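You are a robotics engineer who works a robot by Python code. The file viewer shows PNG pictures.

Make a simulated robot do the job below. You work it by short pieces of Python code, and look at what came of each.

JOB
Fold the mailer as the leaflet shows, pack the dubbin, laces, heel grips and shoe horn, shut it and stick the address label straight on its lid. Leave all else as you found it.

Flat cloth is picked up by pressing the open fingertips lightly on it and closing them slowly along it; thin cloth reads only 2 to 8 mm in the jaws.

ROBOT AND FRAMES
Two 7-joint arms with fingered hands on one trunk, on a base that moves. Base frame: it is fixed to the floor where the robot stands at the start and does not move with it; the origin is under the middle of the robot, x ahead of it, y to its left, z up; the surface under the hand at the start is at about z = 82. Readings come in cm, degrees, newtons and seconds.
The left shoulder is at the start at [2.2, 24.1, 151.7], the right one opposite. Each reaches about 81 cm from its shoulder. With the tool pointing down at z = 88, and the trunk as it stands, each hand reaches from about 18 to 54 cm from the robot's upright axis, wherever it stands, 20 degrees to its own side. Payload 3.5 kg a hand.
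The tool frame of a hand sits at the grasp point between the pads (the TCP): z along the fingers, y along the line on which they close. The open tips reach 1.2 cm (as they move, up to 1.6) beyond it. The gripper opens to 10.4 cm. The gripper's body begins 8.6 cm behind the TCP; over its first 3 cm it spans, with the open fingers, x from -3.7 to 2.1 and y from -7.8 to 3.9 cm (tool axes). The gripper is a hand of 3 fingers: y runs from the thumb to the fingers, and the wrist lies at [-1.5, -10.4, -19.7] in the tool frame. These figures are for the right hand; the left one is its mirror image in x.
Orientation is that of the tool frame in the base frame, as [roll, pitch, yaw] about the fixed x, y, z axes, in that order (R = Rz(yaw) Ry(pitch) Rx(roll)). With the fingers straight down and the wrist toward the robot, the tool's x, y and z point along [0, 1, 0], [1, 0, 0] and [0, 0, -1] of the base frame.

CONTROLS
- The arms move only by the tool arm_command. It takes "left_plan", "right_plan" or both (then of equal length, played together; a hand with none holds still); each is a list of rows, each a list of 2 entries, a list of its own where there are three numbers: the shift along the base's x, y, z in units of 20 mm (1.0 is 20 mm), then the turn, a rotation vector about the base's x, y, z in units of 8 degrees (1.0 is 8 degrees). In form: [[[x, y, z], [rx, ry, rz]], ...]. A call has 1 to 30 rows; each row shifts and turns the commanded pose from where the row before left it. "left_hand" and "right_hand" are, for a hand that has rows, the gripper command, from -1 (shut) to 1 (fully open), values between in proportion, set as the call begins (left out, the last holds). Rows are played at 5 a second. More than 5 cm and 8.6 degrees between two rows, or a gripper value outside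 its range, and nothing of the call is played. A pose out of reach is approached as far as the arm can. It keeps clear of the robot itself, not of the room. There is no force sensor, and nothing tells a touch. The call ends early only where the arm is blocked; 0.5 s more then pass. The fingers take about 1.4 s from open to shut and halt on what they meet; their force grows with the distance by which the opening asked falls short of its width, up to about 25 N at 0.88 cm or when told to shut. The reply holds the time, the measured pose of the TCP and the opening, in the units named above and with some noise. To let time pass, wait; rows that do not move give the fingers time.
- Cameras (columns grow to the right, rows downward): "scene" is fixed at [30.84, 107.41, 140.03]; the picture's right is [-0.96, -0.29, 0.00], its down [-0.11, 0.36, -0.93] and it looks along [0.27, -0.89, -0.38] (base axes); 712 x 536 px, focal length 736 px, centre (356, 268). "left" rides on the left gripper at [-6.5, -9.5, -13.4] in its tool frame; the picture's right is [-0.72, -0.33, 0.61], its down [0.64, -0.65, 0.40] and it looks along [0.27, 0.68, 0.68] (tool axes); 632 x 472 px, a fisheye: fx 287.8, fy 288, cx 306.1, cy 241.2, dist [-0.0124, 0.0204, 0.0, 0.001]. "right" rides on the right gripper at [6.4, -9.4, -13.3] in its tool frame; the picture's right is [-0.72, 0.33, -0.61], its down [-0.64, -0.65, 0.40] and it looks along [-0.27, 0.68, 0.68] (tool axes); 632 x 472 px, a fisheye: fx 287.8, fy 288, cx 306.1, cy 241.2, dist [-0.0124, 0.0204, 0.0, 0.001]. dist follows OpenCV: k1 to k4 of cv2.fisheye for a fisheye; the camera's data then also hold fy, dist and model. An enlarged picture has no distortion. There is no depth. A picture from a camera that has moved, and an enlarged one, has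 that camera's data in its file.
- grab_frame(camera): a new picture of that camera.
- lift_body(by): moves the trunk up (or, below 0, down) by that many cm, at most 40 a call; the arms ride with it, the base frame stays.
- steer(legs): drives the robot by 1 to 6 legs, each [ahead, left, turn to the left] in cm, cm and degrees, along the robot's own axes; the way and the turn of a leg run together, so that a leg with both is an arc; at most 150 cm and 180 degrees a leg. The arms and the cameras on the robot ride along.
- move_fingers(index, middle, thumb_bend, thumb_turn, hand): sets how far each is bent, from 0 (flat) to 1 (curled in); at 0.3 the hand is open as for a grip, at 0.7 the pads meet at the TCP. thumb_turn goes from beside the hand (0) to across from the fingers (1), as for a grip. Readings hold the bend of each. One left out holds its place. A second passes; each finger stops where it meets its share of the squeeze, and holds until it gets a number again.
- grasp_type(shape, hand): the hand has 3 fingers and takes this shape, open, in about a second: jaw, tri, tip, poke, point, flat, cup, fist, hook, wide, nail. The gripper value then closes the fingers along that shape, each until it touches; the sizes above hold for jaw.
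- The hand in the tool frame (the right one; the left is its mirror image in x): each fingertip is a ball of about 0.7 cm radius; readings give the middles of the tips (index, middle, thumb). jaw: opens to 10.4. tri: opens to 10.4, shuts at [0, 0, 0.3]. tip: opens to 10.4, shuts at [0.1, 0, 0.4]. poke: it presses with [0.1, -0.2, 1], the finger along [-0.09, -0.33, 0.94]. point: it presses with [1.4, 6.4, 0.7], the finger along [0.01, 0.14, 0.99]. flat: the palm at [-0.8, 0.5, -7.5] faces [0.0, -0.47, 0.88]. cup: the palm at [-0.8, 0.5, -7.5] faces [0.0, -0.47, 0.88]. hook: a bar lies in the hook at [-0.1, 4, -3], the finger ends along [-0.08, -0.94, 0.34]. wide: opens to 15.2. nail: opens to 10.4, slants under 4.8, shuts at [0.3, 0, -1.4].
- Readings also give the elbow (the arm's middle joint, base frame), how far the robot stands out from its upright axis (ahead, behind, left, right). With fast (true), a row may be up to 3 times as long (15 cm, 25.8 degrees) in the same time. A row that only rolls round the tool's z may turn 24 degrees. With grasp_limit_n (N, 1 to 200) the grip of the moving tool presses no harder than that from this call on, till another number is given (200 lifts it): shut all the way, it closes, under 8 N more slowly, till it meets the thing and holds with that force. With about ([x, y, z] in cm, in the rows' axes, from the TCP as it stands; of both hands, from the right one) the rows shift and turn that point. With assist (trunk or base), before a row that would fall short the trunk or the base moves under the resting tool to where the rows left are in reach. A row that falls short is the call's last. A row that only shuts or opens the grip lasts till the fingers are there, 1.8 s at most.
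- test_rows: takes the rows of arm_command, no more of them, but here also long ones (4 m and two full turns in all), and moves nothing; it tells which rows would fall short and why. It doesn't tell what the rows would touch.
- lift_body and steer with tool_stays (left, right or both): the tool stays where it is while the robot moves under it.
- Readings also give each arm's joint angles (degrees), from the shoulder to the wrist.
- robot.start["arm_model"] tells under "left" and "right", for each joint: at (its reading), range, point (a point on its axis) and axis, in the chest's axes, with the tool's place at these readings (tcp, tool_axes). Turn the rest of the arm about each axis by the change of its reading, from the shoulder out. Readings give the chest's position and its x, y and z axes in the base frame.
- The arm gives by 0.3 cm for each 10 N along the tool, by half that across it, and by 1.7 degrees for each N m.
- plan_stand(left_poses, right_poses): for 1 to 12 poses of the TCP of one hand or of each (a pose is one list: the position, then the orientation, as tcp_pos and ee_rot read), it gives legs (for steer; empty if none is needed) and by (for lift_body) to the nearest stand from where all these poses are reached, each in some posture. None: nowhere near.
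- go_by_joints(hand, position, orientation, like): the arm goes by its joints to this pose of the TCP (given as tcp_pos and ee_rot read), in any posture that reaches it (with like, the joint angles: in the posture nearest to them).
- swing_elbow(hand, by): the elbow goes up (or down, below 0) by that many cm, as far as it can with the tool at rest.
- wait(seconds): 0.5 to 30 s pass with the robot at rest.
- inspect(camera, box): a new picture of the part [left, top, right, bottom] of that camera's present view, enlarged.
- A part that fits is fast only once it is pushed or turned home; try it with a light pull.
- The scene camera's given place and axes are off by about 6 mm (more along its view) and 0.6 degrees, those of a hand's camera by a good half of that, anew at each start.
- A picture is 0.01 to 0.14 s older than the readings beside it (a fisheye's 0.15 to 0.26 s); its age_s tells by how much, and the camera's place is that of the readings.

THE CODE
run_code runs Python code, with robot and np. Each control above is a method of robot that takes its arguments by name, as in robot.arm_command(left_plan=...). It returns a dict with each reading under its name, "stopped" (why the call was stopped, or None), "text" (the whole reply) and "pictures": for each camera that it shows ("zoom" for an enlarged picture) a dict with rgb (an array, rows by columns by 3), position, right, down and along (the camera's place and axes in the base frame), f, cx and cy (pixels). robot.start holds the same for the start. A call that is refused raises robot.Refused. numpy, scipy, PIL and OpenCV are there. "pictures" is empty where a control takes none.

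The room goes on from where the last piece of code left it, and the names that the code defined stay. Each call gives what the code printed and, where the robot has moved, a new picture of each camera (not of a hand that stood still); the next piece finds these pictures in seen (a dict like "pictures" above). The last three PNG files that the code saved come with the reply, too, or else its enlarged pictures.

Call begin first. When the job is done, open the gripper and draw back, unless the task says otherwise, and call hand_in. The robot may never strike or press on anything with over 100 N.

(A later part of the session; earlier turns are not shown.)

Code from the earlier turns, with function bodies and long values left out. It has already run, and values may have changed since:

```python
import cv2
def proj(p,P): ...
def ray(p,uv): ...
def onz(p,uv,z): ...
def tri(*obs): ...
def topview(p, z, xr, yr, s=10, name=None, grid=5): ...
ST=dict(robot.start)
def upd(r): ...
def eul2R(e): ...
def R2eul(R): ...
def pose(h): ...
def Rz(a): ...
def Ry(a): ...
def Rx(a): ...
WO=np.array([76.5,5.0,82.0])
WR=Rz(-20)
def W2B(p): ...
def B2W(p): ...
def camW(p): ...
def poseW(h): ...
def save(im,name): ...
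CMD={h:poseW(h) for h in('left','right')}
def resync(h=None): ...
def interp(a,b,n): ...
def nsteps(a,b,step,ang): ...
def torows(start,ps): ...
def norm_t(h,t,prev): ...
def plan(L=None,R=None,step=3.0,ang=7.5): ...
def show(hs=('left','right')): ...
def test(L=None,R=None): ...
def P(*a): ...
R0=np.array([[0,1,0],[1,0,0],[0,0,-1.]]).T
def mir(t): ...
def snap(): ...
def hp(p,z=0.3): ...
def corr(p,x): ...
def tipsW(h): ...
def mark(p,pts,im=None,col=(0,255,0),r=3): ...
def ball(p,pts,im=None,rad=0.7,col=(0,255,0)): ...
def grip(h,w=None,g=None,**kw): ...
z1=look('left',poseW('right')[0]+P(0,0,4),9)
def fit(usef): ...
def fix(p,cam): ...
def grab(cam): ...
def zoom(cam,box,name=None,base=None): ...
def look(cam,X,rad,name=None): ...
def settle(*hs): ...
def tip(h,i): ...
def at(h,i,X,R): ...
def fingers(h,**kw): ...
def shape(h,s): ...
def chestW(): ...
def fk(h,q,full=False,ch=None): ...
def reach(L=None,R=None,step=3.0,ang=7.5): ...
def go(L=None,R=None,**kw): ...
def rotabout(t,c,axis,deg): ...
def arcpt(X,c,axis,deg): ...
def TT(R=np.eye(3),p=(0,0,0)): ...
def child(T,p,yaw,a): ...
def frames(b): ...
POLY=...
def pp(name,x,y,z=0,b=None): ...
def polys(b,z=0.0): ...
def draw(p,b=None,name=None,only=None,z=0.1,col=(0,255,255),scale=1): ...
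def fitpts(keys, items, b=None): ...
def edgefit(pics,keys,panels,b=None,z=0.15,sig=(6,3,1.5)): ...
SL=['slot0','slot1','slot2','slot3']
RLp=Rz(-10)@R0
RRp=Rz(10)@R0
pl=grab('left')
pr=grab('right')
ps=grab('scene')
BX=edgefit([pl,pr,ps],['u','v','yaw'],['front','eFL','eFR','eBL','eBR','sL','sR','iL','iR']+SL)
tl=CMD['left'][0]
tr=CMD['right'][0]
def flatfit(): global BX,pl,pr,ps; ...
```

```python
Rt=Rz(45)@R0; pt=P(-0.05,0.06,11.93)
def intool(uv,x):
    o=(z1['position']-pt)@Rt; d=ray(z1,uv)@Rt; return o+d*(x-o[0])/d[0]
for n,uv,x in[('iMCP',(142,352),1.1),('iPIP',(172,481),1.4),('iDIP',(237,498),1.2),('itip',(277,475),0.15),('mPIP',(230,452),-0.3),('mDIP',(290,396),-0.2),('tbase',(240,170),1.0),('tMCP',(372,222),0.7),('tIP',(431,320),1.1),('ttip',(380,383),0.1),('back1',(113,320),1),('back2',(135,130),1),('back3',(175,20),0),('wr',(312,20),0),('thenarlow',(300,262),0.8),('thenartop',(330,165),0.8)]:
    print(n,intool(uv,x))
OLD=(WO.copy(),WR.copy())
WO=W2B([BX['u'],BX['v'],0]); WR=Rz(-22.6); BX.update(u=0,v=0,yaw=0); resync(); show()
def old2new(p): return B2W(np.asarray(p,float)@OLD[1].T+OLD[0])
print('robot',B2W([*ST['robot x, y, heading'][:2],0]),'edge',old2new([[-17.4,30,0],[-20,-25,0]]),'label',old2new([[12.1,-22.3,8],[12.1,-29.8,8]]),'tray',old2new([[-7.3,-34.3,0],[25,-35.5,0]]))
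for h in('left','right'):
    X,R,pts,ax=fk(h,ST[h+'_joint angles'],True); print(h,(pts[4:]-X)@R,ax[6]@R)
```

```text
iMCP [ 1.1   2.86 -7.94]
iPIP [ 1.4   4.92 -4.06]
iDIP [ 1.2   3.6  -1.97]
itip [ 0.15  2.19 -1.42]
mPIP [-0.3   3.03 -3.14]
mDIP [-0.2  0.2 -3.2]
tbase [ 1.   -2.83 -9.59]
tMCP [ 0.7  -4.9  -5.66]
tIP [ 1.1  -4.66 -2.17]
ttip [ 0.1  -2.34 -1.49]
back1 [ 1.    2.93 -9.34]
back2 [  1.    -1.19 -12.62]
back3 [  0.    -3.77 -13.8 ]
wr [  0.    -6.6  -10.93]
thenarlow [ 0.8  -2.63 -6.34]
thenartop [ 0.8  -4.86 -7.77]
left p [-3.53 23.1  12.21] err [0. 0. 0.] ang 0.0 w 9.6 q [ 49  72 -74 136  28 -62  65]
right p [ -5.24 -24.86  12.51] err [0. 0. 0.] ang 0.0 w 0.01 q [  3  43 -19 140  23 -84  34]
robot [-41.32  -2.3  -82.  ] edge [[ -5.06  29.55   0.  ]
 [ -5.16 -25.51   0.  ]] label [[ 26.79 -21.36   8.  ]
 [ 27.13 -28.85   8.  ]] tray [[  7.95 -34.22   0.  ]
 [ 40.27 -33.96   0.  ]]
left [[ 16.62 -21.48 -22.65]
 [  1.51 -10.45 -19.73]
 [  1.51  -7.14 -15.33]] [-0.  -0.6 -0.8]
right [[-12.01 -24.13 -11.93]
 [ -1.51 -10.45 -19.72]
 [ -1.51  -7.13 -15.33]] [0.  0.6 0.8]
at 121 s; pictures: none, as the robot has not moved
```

```python
def chain(base,tipc,L,k,sgn):
    # planar chain from base to tip; second and third joints coupled by k
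    base=np.array(base,float); d=np.array(tipc,float)-base; D=np.linalg.norm(d); e1=d/D
    n=np.array([1.,0,0]); n=n-e1*(n@e1); n/=np.linalg.norm(n); e2=np.cross(n,e1)*sgn
    qs=np.radians(np.arange(0,110,1.)); 
    ex=L[0]+L[1]*np.cos(qs)+L[2]*np.cos(qs*(1+k)); ey=L[1]*np.sin(qs)+L[2]*np.sin(qs*(1+k))
    i=np.argmin(abs(np.hypot(ex,ey)-D)); q=qs[i]; a=-np.arctan2(ey[i],ex[i])
    p1=base+L[0]*(np.cos(a)*e1+np.sin(a)*e2); p2=p1+L[1]*(np.cos(a+q)*e1+np.sin(a+q)*e2)
    return [base,p1,p2,np.array(tipc,float)]
def handpts(h,tips=None):
    tp=np.array(ST[h+'_fingertips'] if tips is None else tips,float); m=np.array([1,1,1.]) if h=='right' else np.array([-1,1,1.]); tp=tp*m
    S=[]
    def cap(n,a,b,r0,r1=None):
        a=np.array(a,float);b=np.array(b,float);k=max(2,int(np.linalg.norm(b-a)/0.5)+1); r1=r0 if r1 is None else r1
        for t in np.linspace(0,1,k): S.append((n,(a+t*(b-a))*m,r0+t*(r1-r0)))
    for n,b,t in(('i',(1.1,2.9,-7.7),tp[0]),('m',(-1.1,3.2,-7.5),tp[1])):
        c=chain(b,t,(4.5,2.5,1.7),0.7,1); cap(n+'1',c[0],c[1],1.0,0.9); cap(n+'2',c[1],c[2],0.85,0.8); cap(n+'3',c[2],c[3],0.8,0.7)
    c=chain((0.9,-2.8,-9.6),tp[2],(4.4,3.4,2.4),1.2,-1); cap('t1',c[0],c[1],1.7,1.3); cap('t2',c[1],c[2],1.1,1.0); cap('t3',c[2],c[3],0.95,0.75)
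    for x in(1.2,-1.5): cap('palm',(x,2.2,-8.4),(x,-4.5,-12.2),1.3,1.6)
    cap('wrist',(-1.5,-6.8,-15),(-1.5,-10.4,-19.7),4.0); cap('cam',(6.4,-9.4,-13.3),(6.0,-10.4,-15),2.0)
    return [s[0] for s in S],np.array([s[1] for s in S]),np.array([s[2] for s in S])
def polydist(X,poly):
    poly=np.array(poly,float); a=poly;b=np.roll(poly,-1,0); d=b-a
    t=np.clip(((X[:,None,:]-a)*d).sum(2)/(d*d).sum(1),0,1); dist=np.linalg.norm(X[:,None,:]-(a+t[...,None]*d),axis=2).min(1)
    x,y=X[:,0:1],X[:,1:2]; cond=((a[:,1]>y)!=(b[:,1]>y))&(x<(b[:,0]-a[:,0])*(y-a[:,1])/(b[:,1]-a[:,1]+1e-12)+a[:,0])
    return np.where(cond.sum(1)%2==1,0,dist)
def clear(h,t,b=None,tips=None,lim=1.0,hp=None):
    n,X,r=handpts(h,tips) if hp is None else hp; X=X@t[1].T+t[0]; F=frames(b or BX); out={}
    for k in POLY:
        Y=(X-F[k][:3,3])@F[k][:3,:3]; d=np.hypot(polydist(Y[:,:2],POLY[k]),Y[:,2])-r-0.15; i=d.argmin()
        if d[i]<lim: out[k]=(n[i],round(float(d[i]),1))
    d=np.hypot(np.maximum(X[:,2],0),np.maximum(-5.1-X[:,0],0))-r; i=d.argmin()
    if d[i]<lim: out['table']=(n[i],round(float(d[i]),1))
    return out
def hands(tl,tr,tipsl=None,tipsr=None):
    n,X,r=handpts('left',tipsl); X=X@tl[1].T+tl[0]; n2,Y,r2=handpts('right',tipsr); Y=Y@tr[1].T+tr[0]
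    d=np.linalg.norm(X[:,None]-Y[None],axis=2)-r[:,None]-r2[None]; i,j=np.unravel_index(d.argmin(),d.shape); return n[i],n2[j],round(float(d[i,j]),1)
def drawhand(p,h,im=None):
    n,X,r=handpts(h); t=poseW(h); X=X@t[1].T+t[0]; im=p['rgb'].copy() if im is None else im
    for x,q in zip(X[::2],r[::2]): ball(p,x,im,q)
    return im
shape('left','jaw'); grip('left',5); shape('right','flat')
go(L=[(P(0,12,10),Rz(-40)@R0),(P(1.5,2,3),Rz(-70)@R0)]); settle('left'); go(L=P(1.5,2,1.05),step=0.7)
print(ST['right_fingertips'],ST['right_bend'])
go(R=(P(-14,-20,10),Rz(50)@R0))
z=look('left',poseW('right')[0]+P(0,0,5),14); save(drawhand(z,'right'),'a.png')
z=look('right',poseW('left')[0]+P(0,0,7),14); save(drawhand(z,'left'),'b.png')
```

```text
left [[-0.64, 5.33, 0.38], [1.18, 4.93, 0.54], [-0.2, -5.32, 0.34]] [0.33, 0.37, 0.32, 0.99]
left w 4.97 tips [[-0.59, 3.1, 0.39], [1.09, 3.2, 0.43], [0.02, -3.31, 0.29]] bend [0.52, 0.51, 0.51, 1.0]
right [[1.21, 9.52, -2.26], [-1.12, 10.29, -1.5], [4.3, 5.52, -4.6]] [0.0, 0.02, 0.33, 0.23]
left p [1.56 2.   2.97] err [ 0.06 -0.   -0.03] ang 0.3 w 4.97 q [ 62  32 -90  94  65 -38  -7]
left p [1.38 2.03 3.14] err [-0.12  0.03  0.14] ang 0.5 w 4.97 q [ 62  32 -90  95  64 -39  -5]
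left p [1.5  1.81 1.51] err [-0.   -0.19  0.46] ang 0.2 w 4.97 q [ 61  31 -91  92  64 -37  -8]
[[1.1, 9.33, -2.21], [-1.09, 10.58, -1.89], [3.99, 5.61, -4.71]] [0.01, 0.0, 0.7, 0.0]
right p [-13.84 -19.92   9.92] err [ 0.16  0.08 -0.08] ang 0.2 w 0.01 q [ -4  57 -26 144  39 -61   6]
at 130 s; pictures: scene, right, left, a.png, b.png
```

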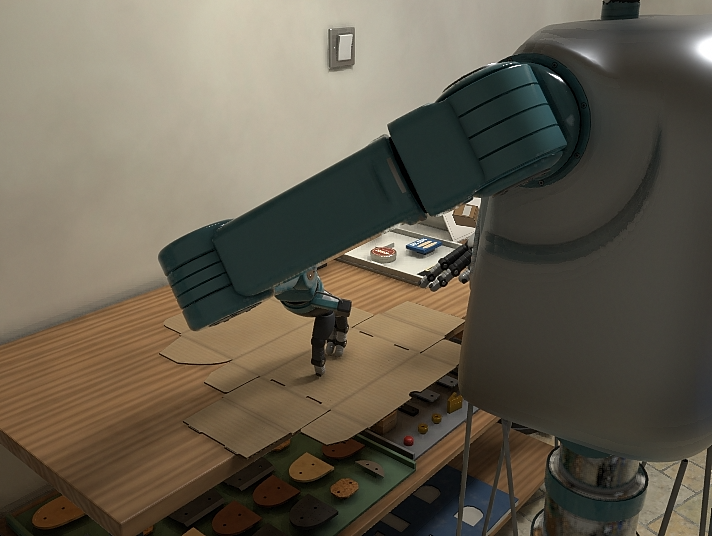

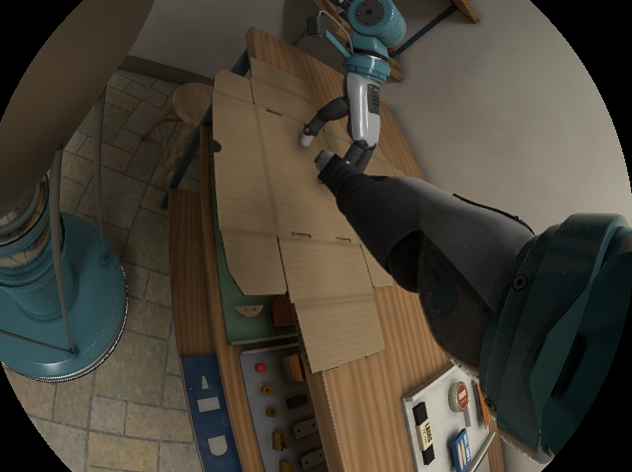

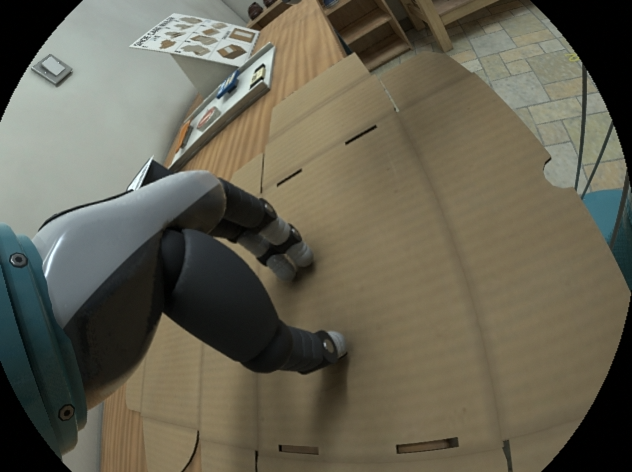

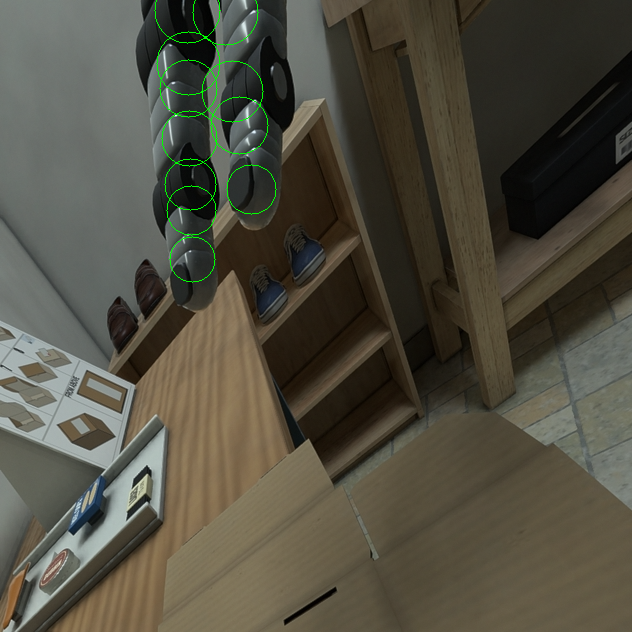

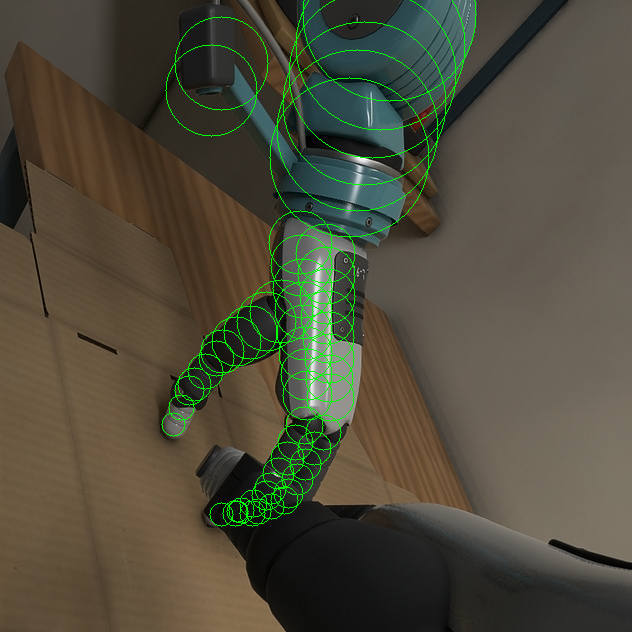

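```python
Rp=Rz(45)@R0
def fpt(a,r=6.0,v=-3.5): return P(-7.17-r*np.cos(np.radians(a)),v,0.18+r*np.sin(np.radians(a)))
path=[at('right',1,X,Rp) for X in [P(-17,-7,5),P(-17,-7,-1),P(-15.5,-5,-2.2)]+[fpt(a) for a in range(-20,100,10)]]
print(reach(R=path))
hpR=handpts('right')
def pushed(h,t,key,panels,b=None,lo=-20,hi=180,hp=None):
    b=dict(b or BX); hp=hp or handpts(h); last=None
    for a in range(hi,lo,-2):
        b[key]=a; c=clear(h,t,b,lim=0,hp=hp); c={k:v for k,v in c.items() if k in panels}
        if c: return a+2,c
    return None
for t in path: print(t[0],pushed('right',t,'front',['front','eFR'],hp=hpR),clear('right',t,hp=hpR).get('table'),hands(CMD['left'],t))
```

```text
right hand would fall short: row 1, 2, 3, 4, 5 (row 1: joint 4 at its end (1 is at the shoulder); short by 3.0 cm and 1.0 degrees; another posture of the arm reaches the last pose; with assist the robot looks for a place from which the rows are in reach)
right fingertips at the last pose, as now bent (base frame): [[53.9, 11.1, 88.5], [55.9, 9.5, 88.2], [49.3, 12.3, 91.0]]
[-25.25 -13.71   3.11] None None ('cam', 'm3', 17.7)
[-25.25 -13.71  -2.89] None None ('i3', 'm3', 18.5)
[-23.75 -11.71  -4.09] None None ('i3', 'm3', 16.7)
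[-21.06 -10.21  -3.76] (10, {'front': ('m2', -0.0)}) None ('i3', 'm3', 13.8)
[-21.33 -10.21  -2.75] (14, {'front': ('m2', -0.1)}) None ('i3', 'm3', 13.9)
[-21.42 -10.21  -1.71] (20, {'front': ('m2', -0.1)}) None ('i3', 'm3', 13.9)
[-21.33 -10.21  -0.67] (26, {'front': ('m2', -0.2)}) None ('i3', 'm3', 13.8)
[-21.06 -10.21   0.34] (34, {'front': ('m2', -0.1)}) None ('i2', 'm3', 13.6)
[-20.62 -10.21   1.29] (42, {'front': ('m3', -0.1)}) None ('i1', 'm3', 13.0)
[-20.02 -10.21   2.15] (50, {'front': ('m3', -0.1)}) None ('palm', 'm3', 12.3)
[-19.28 -10.21   2.89] (60, {'front': ('m3', -0.0)}) None ('palm', 'm3', 11.4)
[-18.42 -10.21   3.49] (70, {'front': ('m3', -0.0)}) None ('palm', 'm3', 10.4)
[-17.47 -10.21   3.93] (80, {'front': ('m3', -0.0)}) None ('palm', 'm3', 9.4)
[-16.46 -10.21   4.2 ] (90, {'front': ('m3', -0.0)}) None ('palm', 'm3', 8.4)
[-15.42 -10.21   4.29] (100, {'front': ('m3', -0.0)}) None ('palm', 'm3', 7.4)
at 130 s; pictures: scene
```

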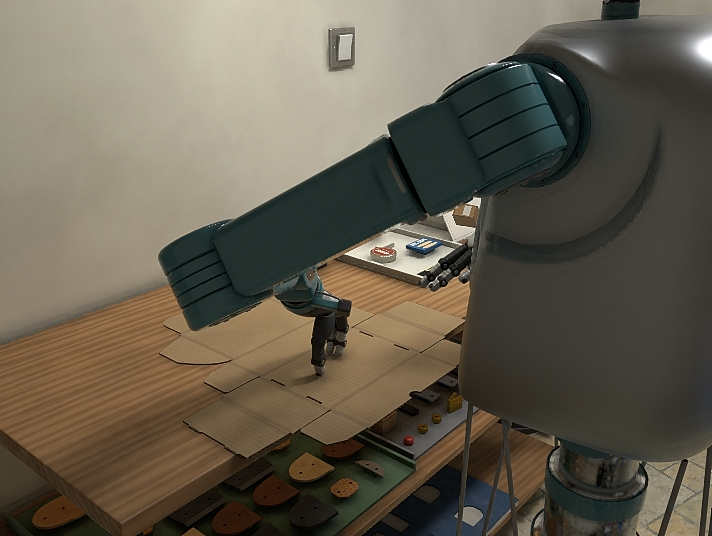

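```python
def base(ahead=0,left=0,turn=0,stay=None):
    kw={'tool_stays':stay} if stay else {}
    upd(robot.steer(legs=[[ahead,left,turn]],**kw)); resync(); print('robot',B2W([*ST['robot x, y, heading'][:2],0])[:2],ST['robot x, y, heading'][2]+22.6)
go(L=P(1.5,2,4),quiet=True)
base(-7,2,0,'both')
go(L=(P(1.5,2,3),Rz(-60)@R0)); settle('left'); go(L=P(1.5,2,1.05),step=0.7)
print(reach(R=path))
```

```text
robot [-48.44  -0.37] 0.0
left p [1.56 1.95 2.99] err [ 0.06 -0.05 -0.01] ang 0.2 w 5.1 q [ 65  23 -89  79  66 -38  -2]
left p [1.49 2.   3.19] err [-0.01  0.    0.19] ang 0.2 w 5.1 q [ 64  24 -89  79  66 -38  -2]
left p [1.55 1.9  1.44] err [ 0.05 -0.1   0.39] ang 0.5 w 5.16 q [ 63  22 -89  76  66 -36  -4]
every row is in reach
right fingertips at the last pose, as now bent (base frame): [[53.7, 11.2, 88.4], [55.7, 9.5, 88.2], [49.1, 12.3, 91.0]]
at 135 s; pictures: scene, left
```

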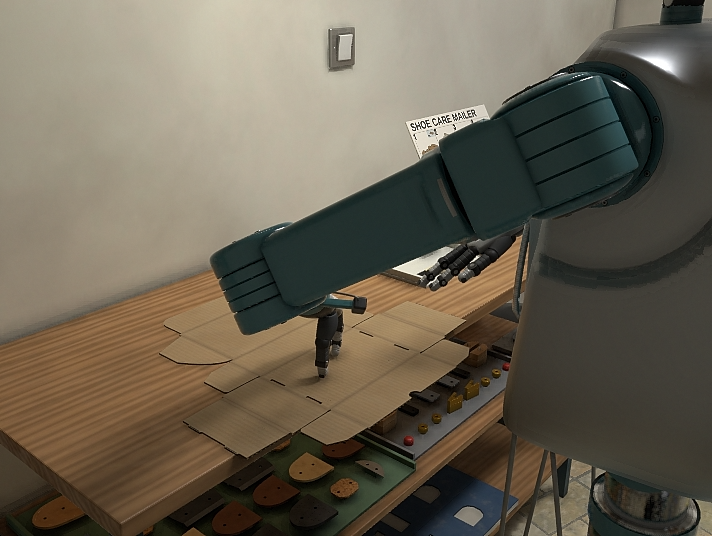

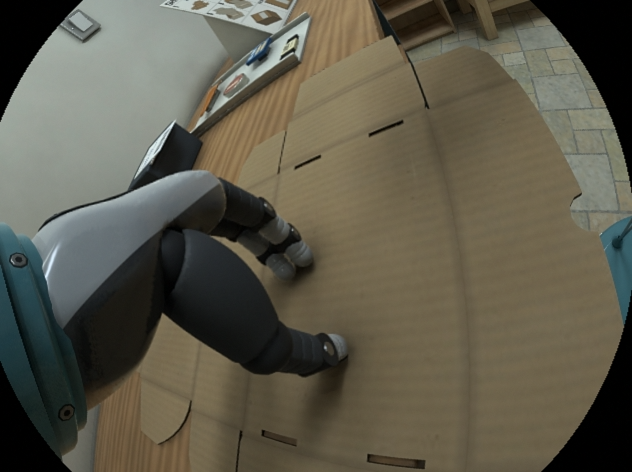

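```python
go(R=path[:2]); go(R=path[2:11],step=1.0)
BX['front']=60
ps=look('scene',P(-5,0,2),22); draw(ps,name='a.png')
```

```text
right p [-25.56 -13.68  -3.14] err [-0.3   0.03 -0.25] ang 0.3 w 0.01 q [-16  41 -38 127  11 -48   7]
right p [-19.48 -10.27   2.92] err [-0.2  -0.06  0.03] ang 1.0 w 0.01 q [ -1  34 -39 130  18 -67   6]
at 142 s; pictures: scene, right, a.png
```

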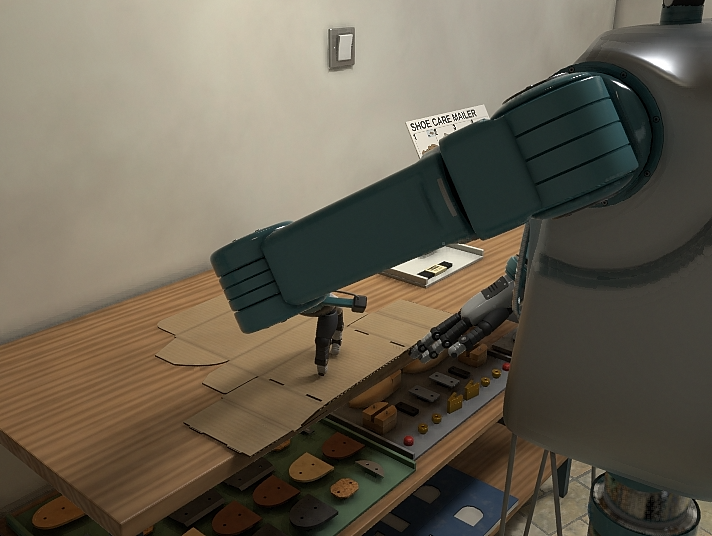

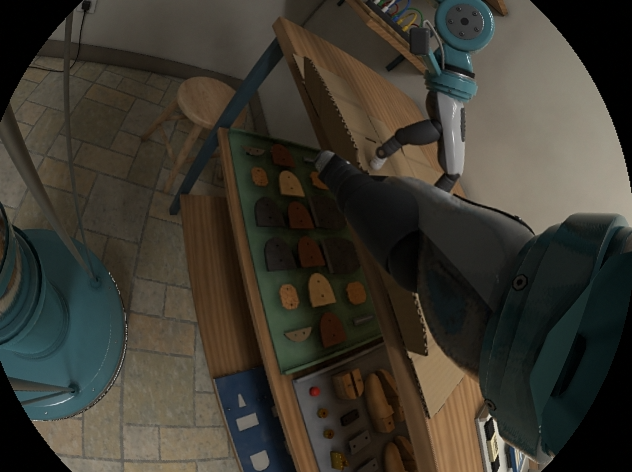

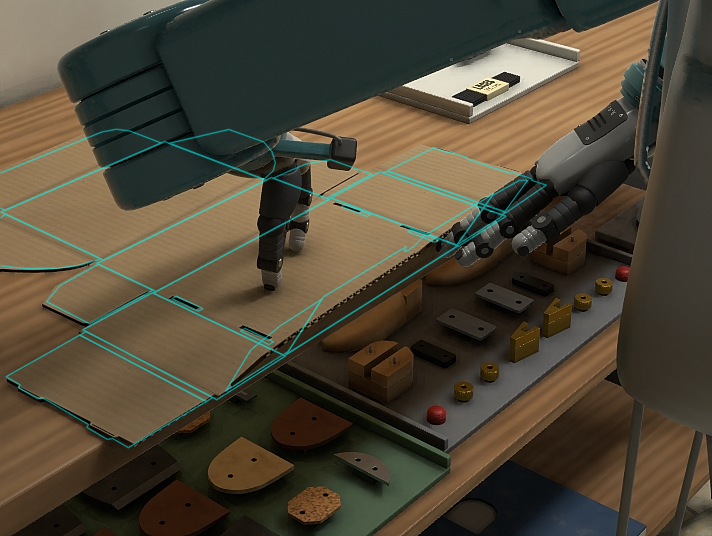

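```python
def pics3(rad=24,c=None):
    global pl,pr,ps
    pl=grab('left');pr=grab('right');ps=look('scene',P(BX['u']-3,BX['v'],4) if c is None else c,rad); return [pl,pr,ps]
BX=edgefit(pics3(),['u','v','yaw','front'],['front','eFL','eFR','eBL','eBR','sL','sR','iL','iR']+SL)
draw(pl,name='a.png'); print(tipsW('right'),tipsW('left'))
go(R=CMD['right'][0]+P(-5,-3,0),step=1.0)
b=dict(BX); b['front']=35
BX=edgefit(pics3(),['u','v','yaw','front'],['front','eFL','eFR','eBL','eBR','sL','sR','iL','iR']+SL,b,sig=(10,6,3,1.5))
draw(ps,name='b.png'); draw(pr,name='c.png')
```

```text
{'u': 0.56, 'v': 0.0, 'yaw': 1.88, 'front': 49.61}
[[-13.71  -2.74   4.98]
 [-11.28  -3.53   4.5 ]
 [-18.34  -3.42   7.53]] [[ 2.78 -1.15  1.09]
 [ 4.17 -0.37  1.16]
 [ 0.11  4.82  1.26]]
right p [-24.31 -13.21   3.01] err [-0.03 -0.    0.12] ang 0.2 w 0.01 q [-13  42 -36 138  14 -60   9]
{'u': -0.36, 'v': -29.41, 'yaw': 51.19, 'front': -54.13}
at 144 s; pictures: scene, right, left, a.png, b.png, c.png
```

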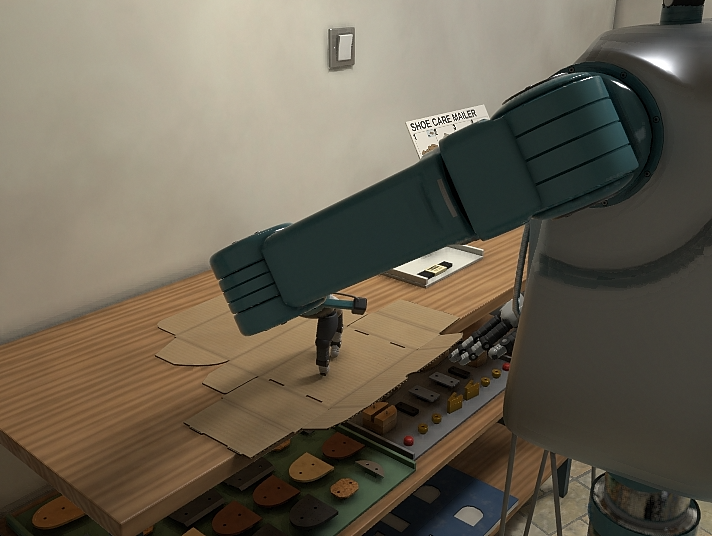

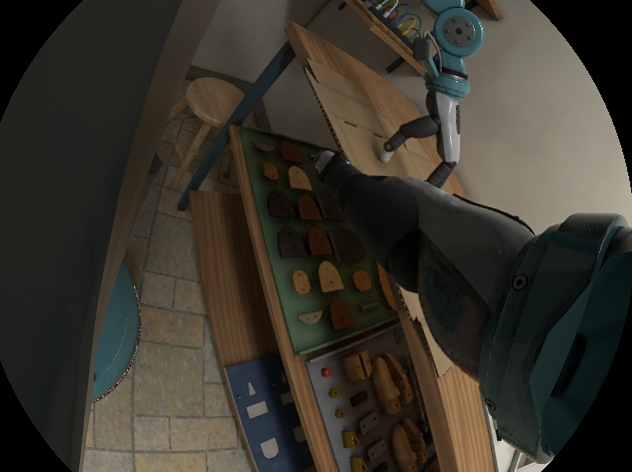

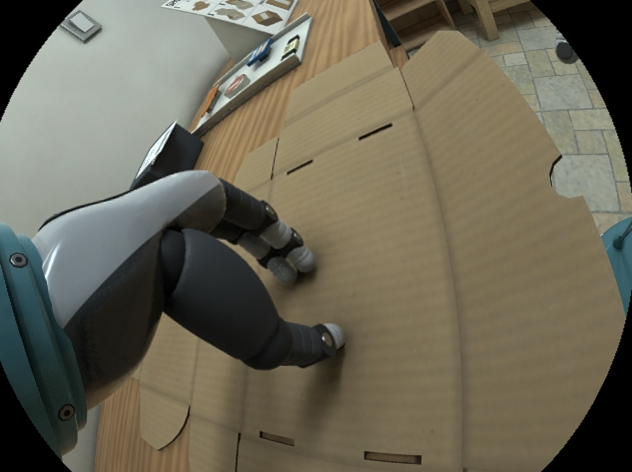

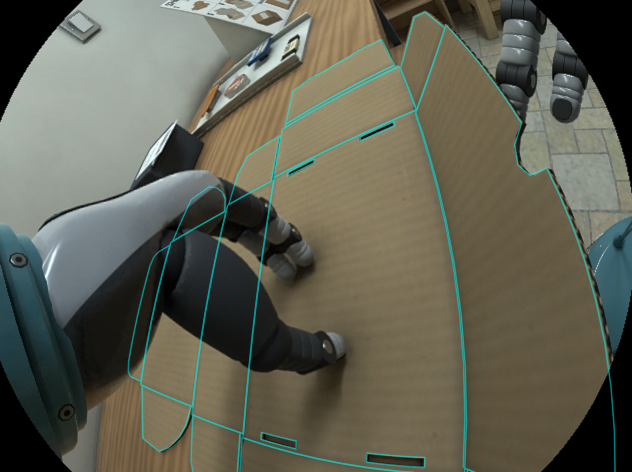

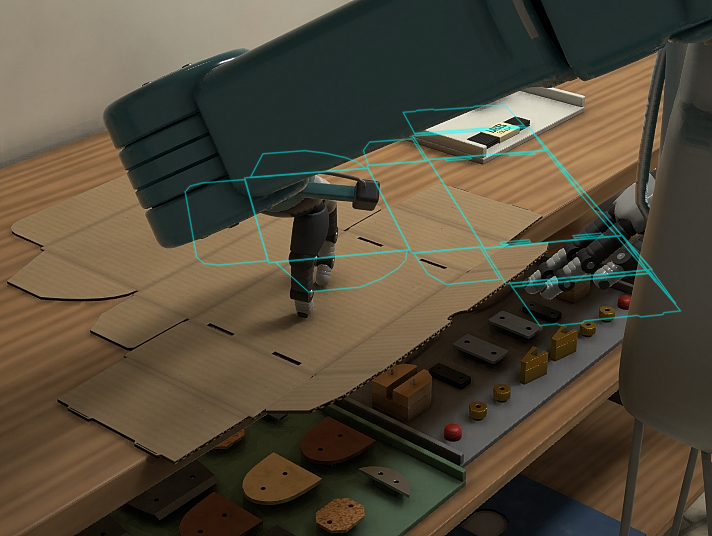

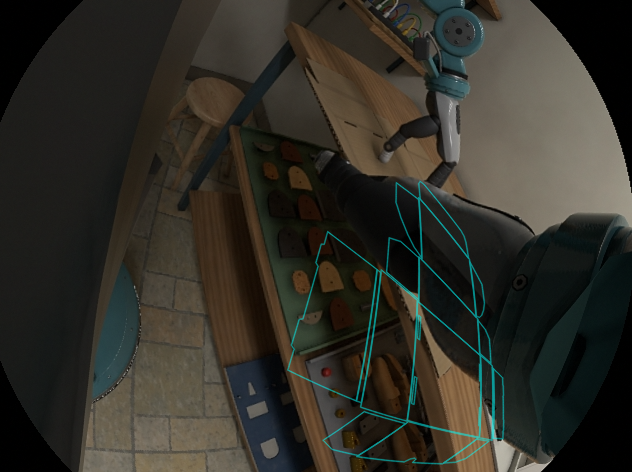

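```python
from scipy.optimize import minimize
from scipy.ndimage import map_coordinates
def edgefit(pics,keys,panels,b=None,z=0.1,sig=(5,2.5,1.2),span=None):
    b=dict(b or BX); b0=dict(b); sc=np.array([1 if k in('u','v','z') else (3 if k in('yaw','pitch','roll') else 8) for k in keys],float)
    Q=polys(b,z); NS={k:[max(2,int(round(np.linalg.norm(e-a)*2+0.13))) for a,e in zip(Q[k],np.roll(Q[k],-1,0))] for k in panels}
    M=[]
    for p in pics:
        g=cv2.GaussianBlur(np.log(p['rgb'].astype(np.float32)+10),(0,0),0.8)
        M.append(np.minimum(np.sqrt((cv2.Sobel(g,-1,1,0)**2+cv2.Sobel(g,-1,0,1)**2).sum(2)),0.8))
    for s in sig:
        G=[cv2.GaussianBlur(m,(0,0),s)-cv2.GaussianBlur(m,(0,0),s*4) for m in M]
        x0=np.array([b[k] for k in keys],float); xi=np.array([b0[k] for k in keys],float)
        def cost(d):
            x=x0+d*sc; c=dict(b); c.update(zip(keys,x)); Q=polys(c,z); X=[]
            for k in panels:
                for a,e,n in zip(Q[k],np.roll(Q[k],-1,0),NS[k]): X.append(a+((np.arange(n)+.5)/n)[:,None]*(e-a))
            X=np.vstack(X); t=0
            for p,g in zip(pics,G):
                uv=proj(p,X); t+=map_coordinates(g,[uv[:,1],uv[:,0]],order=1,mode='constant',cval=0).mean()
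            return -t+np.sum(np.maximum(abs(x-xi)/sc-(span or 1.5),0)**2)
        o=minimize(cost,np.zeros(len(keys)),method='Nelder-Mead',options=dict(initial_simplex=np.vstack([np.zeros(len(keys)),np.eye(len(keys))*0.08*s]),xatol=0.005,fatol=1e-5))
        b.update(zip(keys,[round(float(t),2) for t in x0+o.x*sc]))
    print({k:b[k] for k in keys},round(o.fun,3)); return b
BX.update(u=0.56,v=0,yaw=1.9,front=25)
BX=edgefit([pl,ps],['u','v','yaw','front'],['front','eFL','eFR','eBL','eBR','sL','sR','iL','iR']+SL)
draw(ps,name='b.png'); draw(pl,name='c.png')
```

```text
{'u': 0.61, 'v': 0.04, 'yaw': 2.01, 'front': 22.45} -0.23
at 144 s; pictures: b.png, c.png
```

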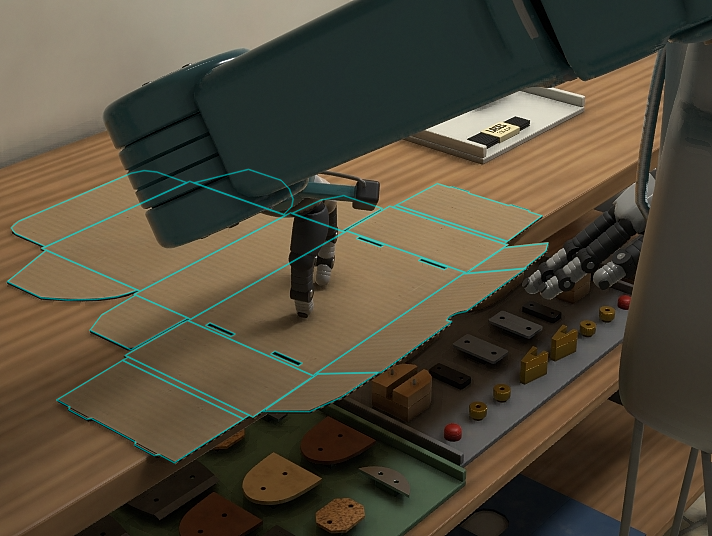

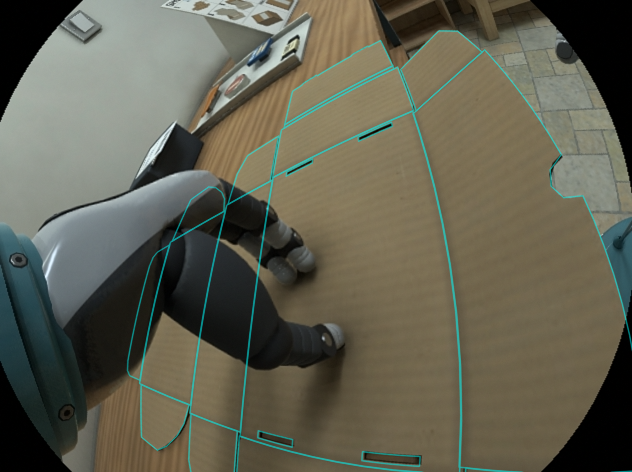

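```python
for q4 in(10,24,60,100,130,144):
    q=list(ST['left_joint angles']); q[3]=q4; X,R,pts,ax=fk('left',q,True); print(q4,round(np.linalg.norm(pts[5]-pts[1]),1),end='; ')
print()
def bw(x,y,z,b=None):
    b=b or BX; return Rz(b['yaw'])@P(x,y,z)+P(b['u'],b['v'],0)
go(L=P(1.5,2,5),R=CMD['right'][0]+P(2,-4,6),quiet=True)
base(2.5,0,-15,'both')
tL=(bw(10.3,1,3),Rz(-88)@R0); print(reach(L=tL))
grip('left',6)
go(L=tL); settle('left')
go(L=bw(10.3,1,1.0),step=0.7); print(tipsW('left'))
```

```text
10 58.3; 24 57.9; 60 53.1; 100 41.7; 130 29.8; 144 23.5; 
Traceback (most recent call last):
  File "code39", line 7, in <module>
    go(L=P(1.5,2,5),R=CMD['right'][0]+P(2,-4,6),quiet=True)
    ~~^^^^^^^^^^^^^^^^^^^^^^^^^^^^^^^^^^^^^^^^^^^^^^^^^^^^^
  File "code19", line 10, in go
    if not s.startswith('every'): raise RuntimeError('UNREACHABLE '+s)
                                  ^^^^^^^^^^^^^^^^^^^^^^^^^^^^^^^^^^^^
RuntimeError: UNREACHABLE right hand would fall short: row 3 (row 3: joint 4 at its end (1 is at the shoulder); short by 2.2 cm and 0.0 degrees; the last pose is in reach with the trunk moved by 5.0 cm; with assist the robot looks for a place from which the rows are in reach)
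left fingertips at the last pose, as now bent (base frame): [[65.6, 8.4, 86.7], [67.3, 8.4, 86.7], [65.4, 14.0, 86.8]]
right fingertips at the last pose, as now bent (base frame): [[44.8, 7.2, 93.0], [46.4, 5.5, 92.4], [40.2, 8.5, 95.6]]
at 144 s; pictures: scene
```

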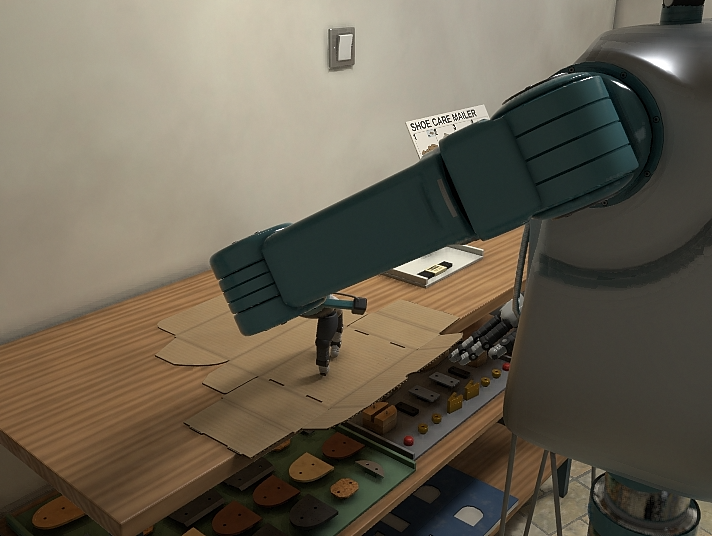

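```python
go(L=P(1.5,2,5),quiet=True)
base(0,0,-15,'both'); base(2.5,0,0,'both')
tL=(bw(10.3,1,3),Rz(-88)@R0); print(reach(L=tL))
grip('left',6)
go(L=tL); settle('left')
go(L=bw(10.3,1,1.0),step=0.7); print(tipsW('left')); show()
```

```text
robot [-48.24  -0.36] -14.899999999999999
robot [-46.02  -0.69] -14.799999999999997
every row is in reach
left fingertips at the last pose, as now bent (base frame): [[72.6, 4.2, 84.6], [74.2, 3.6, 84.6], [75.5, 10.0, 84.7]]
left w 5.93 tips [[-0.59, 3.69, 0.39], [1.11, 3.66, 0.35], [0.07, -3.77, 0.28]] bend [0.47, 0.48, 0.47, 1.0]
left p [10.93  1.36  2.91] err [ 0.06 -0.04 -0.09] ang 0.2 w 5.95 q [ 64  32 -80  59 105 -48 -62]
left p [10.81  1.4   3.1 ] err [-0.06 -0.01  0.1 ] ang 0.4 w 5.95 q [ 64  32 -80  60 105 -49 -62]
left p [10.77  1.16  1.48] err [-0.1  -0.24  0.48] ang 0.4 w 6.06 q [ 63  29 -79  56 105 -49 -65]
[[10.29 -2.55  1.09]
 [11.99 -2.46  1.13]
 [10.65  5.01  1.18]]
left p [10.77  1.16  1.48] err [-0.1  -0.24  0.48] ang 0.4 w 6.06 q [ 63  29 -79  56 105 -49 -65]
right p [-24.28 -13.09   2.86] err [ 0.02  0.09 -0.07] ang 0.1 w 0.01 q [  0  34 -48 132  20 -66  -2]
at 153 s; pictures: scene, left
```

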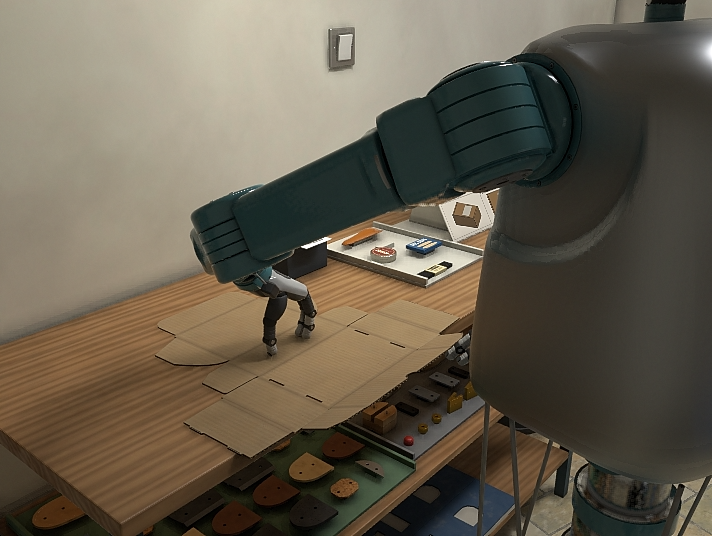

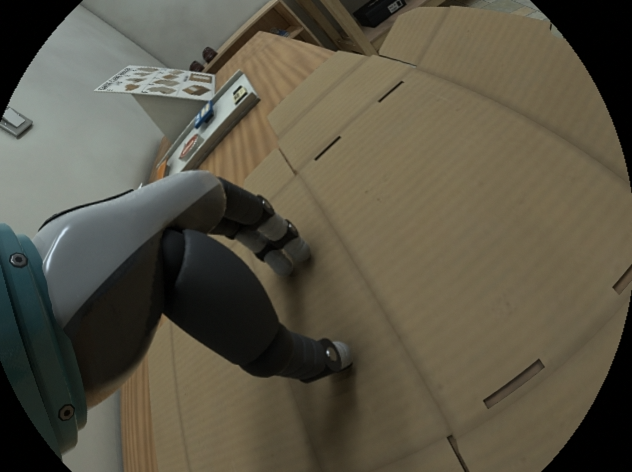

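```python
def tilted(beta,front=33,b0=None):
    b=dict(b0 or BX); c=bw(7.17,0,0.18,b); o=c+Rz(b['yaw'])@Ry(beta)@P(-7.17,0,0)
    b.update(u=o[0],v=o[1],z=o[2],pitch=beta,back=beta,front=front); return b
def armclear(h,b,q=None):
    X,R,pts,ax=fk(h,ST[h+'_joint angles'] if q is None else q,True); S=[pts[3]+t*(pts[5]-pts[3]) for t in np.linspace(0,1,15)]
    return clear(h,(np.zeros(3),np.eye(3)),b,lim=6,hp=(['fore']*15,np.array(S),np.full(15,4.5)))
Rp=Rz(42)@R0; hpR=handpts('right')
pts=[P(-16,-5,2.5),P(-15,-4,0.6),pp('front',6.0,2.5,-1.8)]+[pp('front',6.0,2.5,-0.95,tilted(b)) for b in range(0,60,5)]
path=[at('right',1,X,Rp) for X in pts]
print(reach(R=path))
for b,t in zip(range(0,60,5),path[3:]):
    bb=tilted(b); print(b,t[0],clear('right',t,bb,hp=hpR),clear('left',CMD['left'],bb,lim=3),armclear('left',bb),hands(CMD['left'],t))
```

```text
every row is in reach
right fingertips at the last pose, as now bent (base frame): [[59.5, 10.0, 100.2], [61.4, 8.3, 99.9], [55.0, 11.4, 102.7]]
0 [-20.67  -9.11   0.76] {'front': ('m3', -0.3)} {'base': ('i3', 1.7), 'back': ('i3', -0.4), 'lid': ('m3', 2.2), 'table': ('i3', -0.1)} {} ('i1', 'm3', 20.7)
5 [-20.38  -9.1    2.49] {'front': ('m3', -0.1)} {'base': ('i3', 1.7), 'back': ('i3', -0.4), 'lid': ('m3', 2.2), 'table': ('i3', -0.1)} {} ('palm', 'm3', 20.1)
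10 [-19.94  -9.09   4.18] {'front': ('m3', 0.0)} {'base': ('i3', 1.7), 'back': ('i3', -0.4), 'lid': ('m3', 2.2), 'table': ('i3', -0.1)} {} ('cam', 'm3', 19.4)
15 [-19.36  -9.07   5.82] {'front': ('m3', 0.1)} {'base': ('i3', 1.7), 'back': ('i3', -0.4), 'lid': ('m3', 2.2), 'table': ('i3', -0.1)} {} ('cam', 'm3', 18.4)
20 [-18.63  -9.04   7.41] {'front': ('m3', 0.1)} {'base': ('i3', 1.7), 'back': ('i3', -0.4), 'lid': ('m3', 2.2), 'table': ('i3', -0.1)} {} ('cam', 'm3', 17.4)
25 [-17.77  -9.01   8.94] {'front': ('m3', 0.1)} {'base': ('i3', 1.7), 'back': ('i3', -0.4), 'lid': ('m3', 2.2), 'table': ('i3', -0.1)} {} ('cam', 'm3', 16.4)
30 [-16.78  -8.98  10.37] {'front': ('m3', 0.1)} {'base': ('i3', 1.7), 'back': ('i3', -0.4), 'lid': ('m3', 2.2), 'table': ('i3', -0.1)} {} ('cam', 'm3', 15.5)
35 [-15.66  -8.94  11.72] {'front': ('m3', 0.1)} {'base': ('i3', 1.7), 'back': ('i3', -0.4), 'lid': ('m3', 2.2), 'table': ('i3', -0.1)} {} ('cam', 'm3', 14.7)
40 [-14.44  -8.89  12.97] {'front': ('m3', 0.1)} {'base': ('i3', 1.7), 'back': ('i3', -0.4), 'lid': ('m3', 2.2), 'table': ('i3', -0.1)} {} ('cam', 'm3', 13.9)
45 [-13.11  -8.85  14.1 ] {'front': ('m3', 0.1)} {'base': ('i3', 1.7), 'back': ('i3', -0.4), 'lid': ('m3', 2.2), 'table': ('i3', -0.1)} {} ('cam', 'm3', 13.1)
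50 [-11.68  -8.8   15.11] {'front': ('m3', 0.1)} {'base': ('i3', 1.7), 'back': ('i3', -0.4), 'lid': ('m3', 2.2), 'table': ('i3', -0.1)} {'eFL': ('fore', 5.5)} ('cam', 'm3', 12.5)
55 [-10.17  -8.75  16.  ] {'front': ('m3', 0.1)} {'base': ('i3', 1.7), 'front': ('cam', 2.9), 'back': ('i3', -0.4), 'lid': ('m3', 2.2), 'eFL': ('cam', 2.9), 'table': ('i3', -0.1)} {'front': ('fore', 5.5), 'eFL': ('fore', 4.0)} ('palm', 'm3', 11.7)
at 153 s; pictures: scene
```

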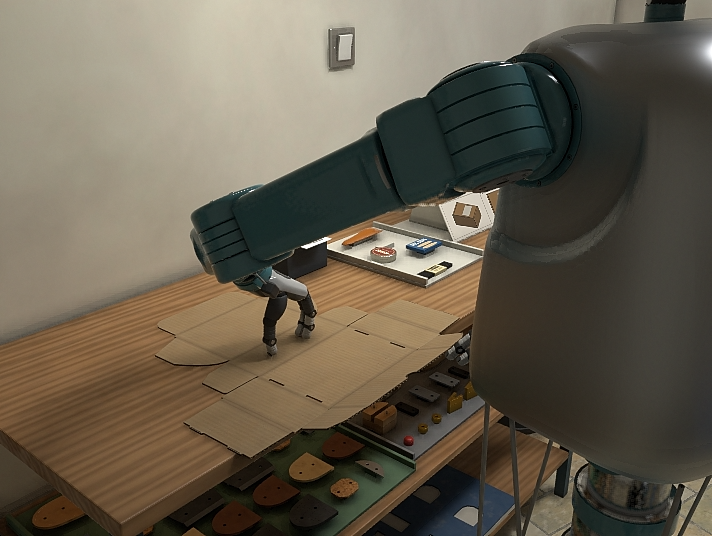

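```python
go(R=path[:3],step=1.5); go(R=path[3:9],step=0.9)
pics3(); b=tilted(25); draw(ps,b,'a.png'); draw(pl,b,'b.png'); show()
```

```text
right p [-21.45  -9.2   -1.1 ] err [-0.1  -0.06 -0.02] ang 0.1 w 0.01 q [  2  23 -51 120  13 -62  -1]
right p [-17.89  -8.91   8.95] err [-0.12  0.1   0.01] ang 0.2 w 0.01 q [ 13  18 -48 130  20 -84   2]
left p [10.91  1.35  1.47] err [ 0.04 -0.05  0.47] ang 0.5 w 5.93 q [ 62  30 -79  56 106 -48 -66]
right p [-17.89  -8.91   8.95] err [-0.12  0.1   0.01] ang 0.2 w 0.01 q [ 13  18 -48 130  20 -84   2]
at 158 s; pictures: scene, right, a.png, b.png
```

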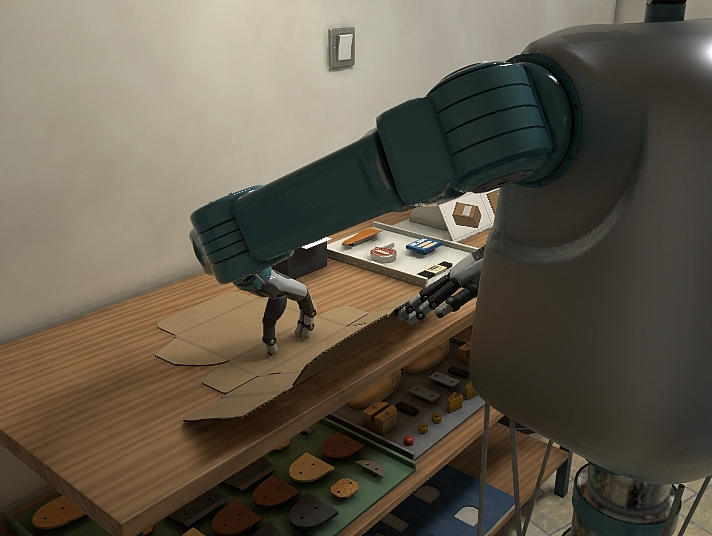

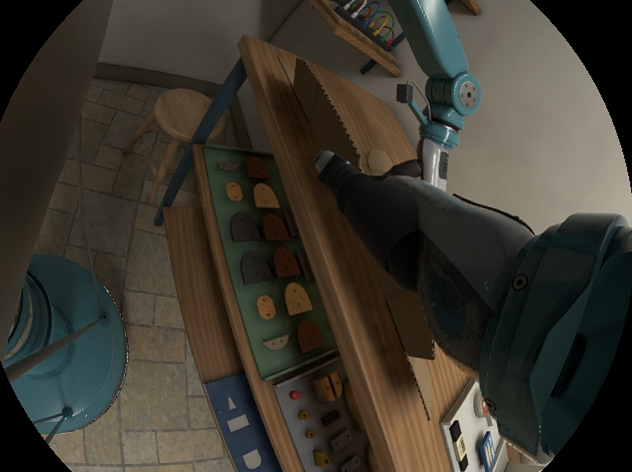

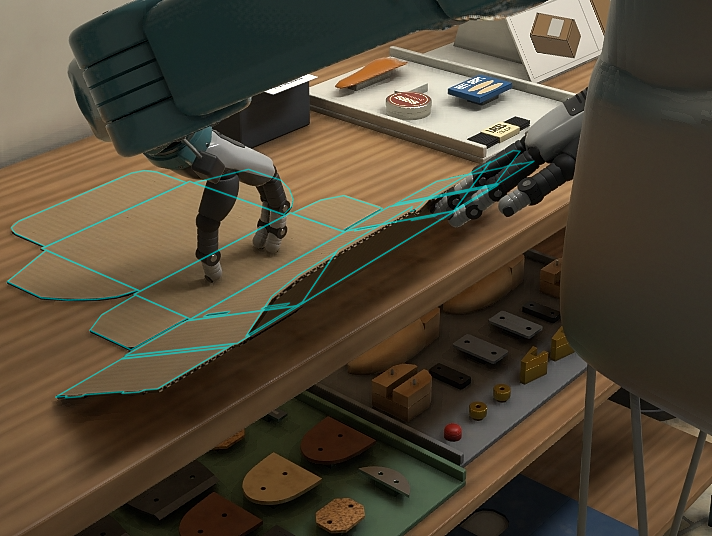

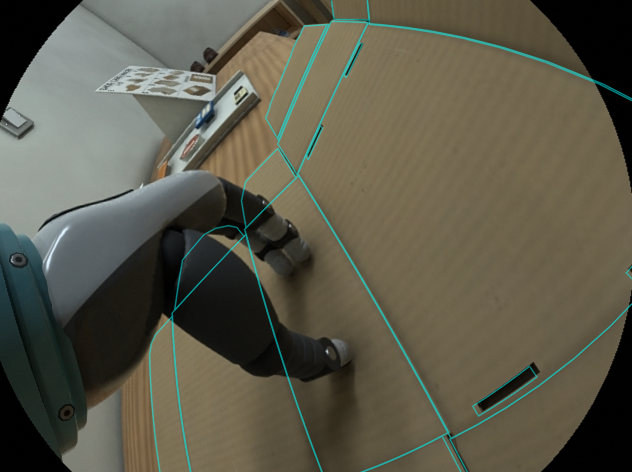

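```python
tend=at('right',1,pp('front',6.0,2.5,-0.95,tilted(58)),Rp)
go(R=path[9:]+[tend],step=0.9)
pics3(); b=tilted(58); draw(ps,b,'a.png'); show()
go(R=path[:5:-1],step=1.2)
pics3(); b=tilted(28,22); draw(ps,b,'b.png'); draw(pl,b,'c.png')
```

```text
right p [-9.25 -8.75 16.44] err [-0.01 -0.04 -0.03] ang 0.4 w 0.01 q [ 35  12 -46 120  33 -91   6]
left p [11.02  1.28  1.46] err [ 0.16 -0.12  0.46] ang 0.5 w 5.78 q [ 63  30 -79  56 106 -49 -66]
right p [-9.25 -8.75 16.44] err [-0.01 -0.04 -0.03] ang 0.4 w 0.01 q [ 35  12 -46 120  33 -91   6]
right p [-19.39  -9.03   5.82] err [-0.03  0.04 -0.  ] ang 0.3 w 0.01 q [ 13  24 -54 129  18 -75   7]
at 165 s; pictures: scene, right, a.png, b.png, c.png
```

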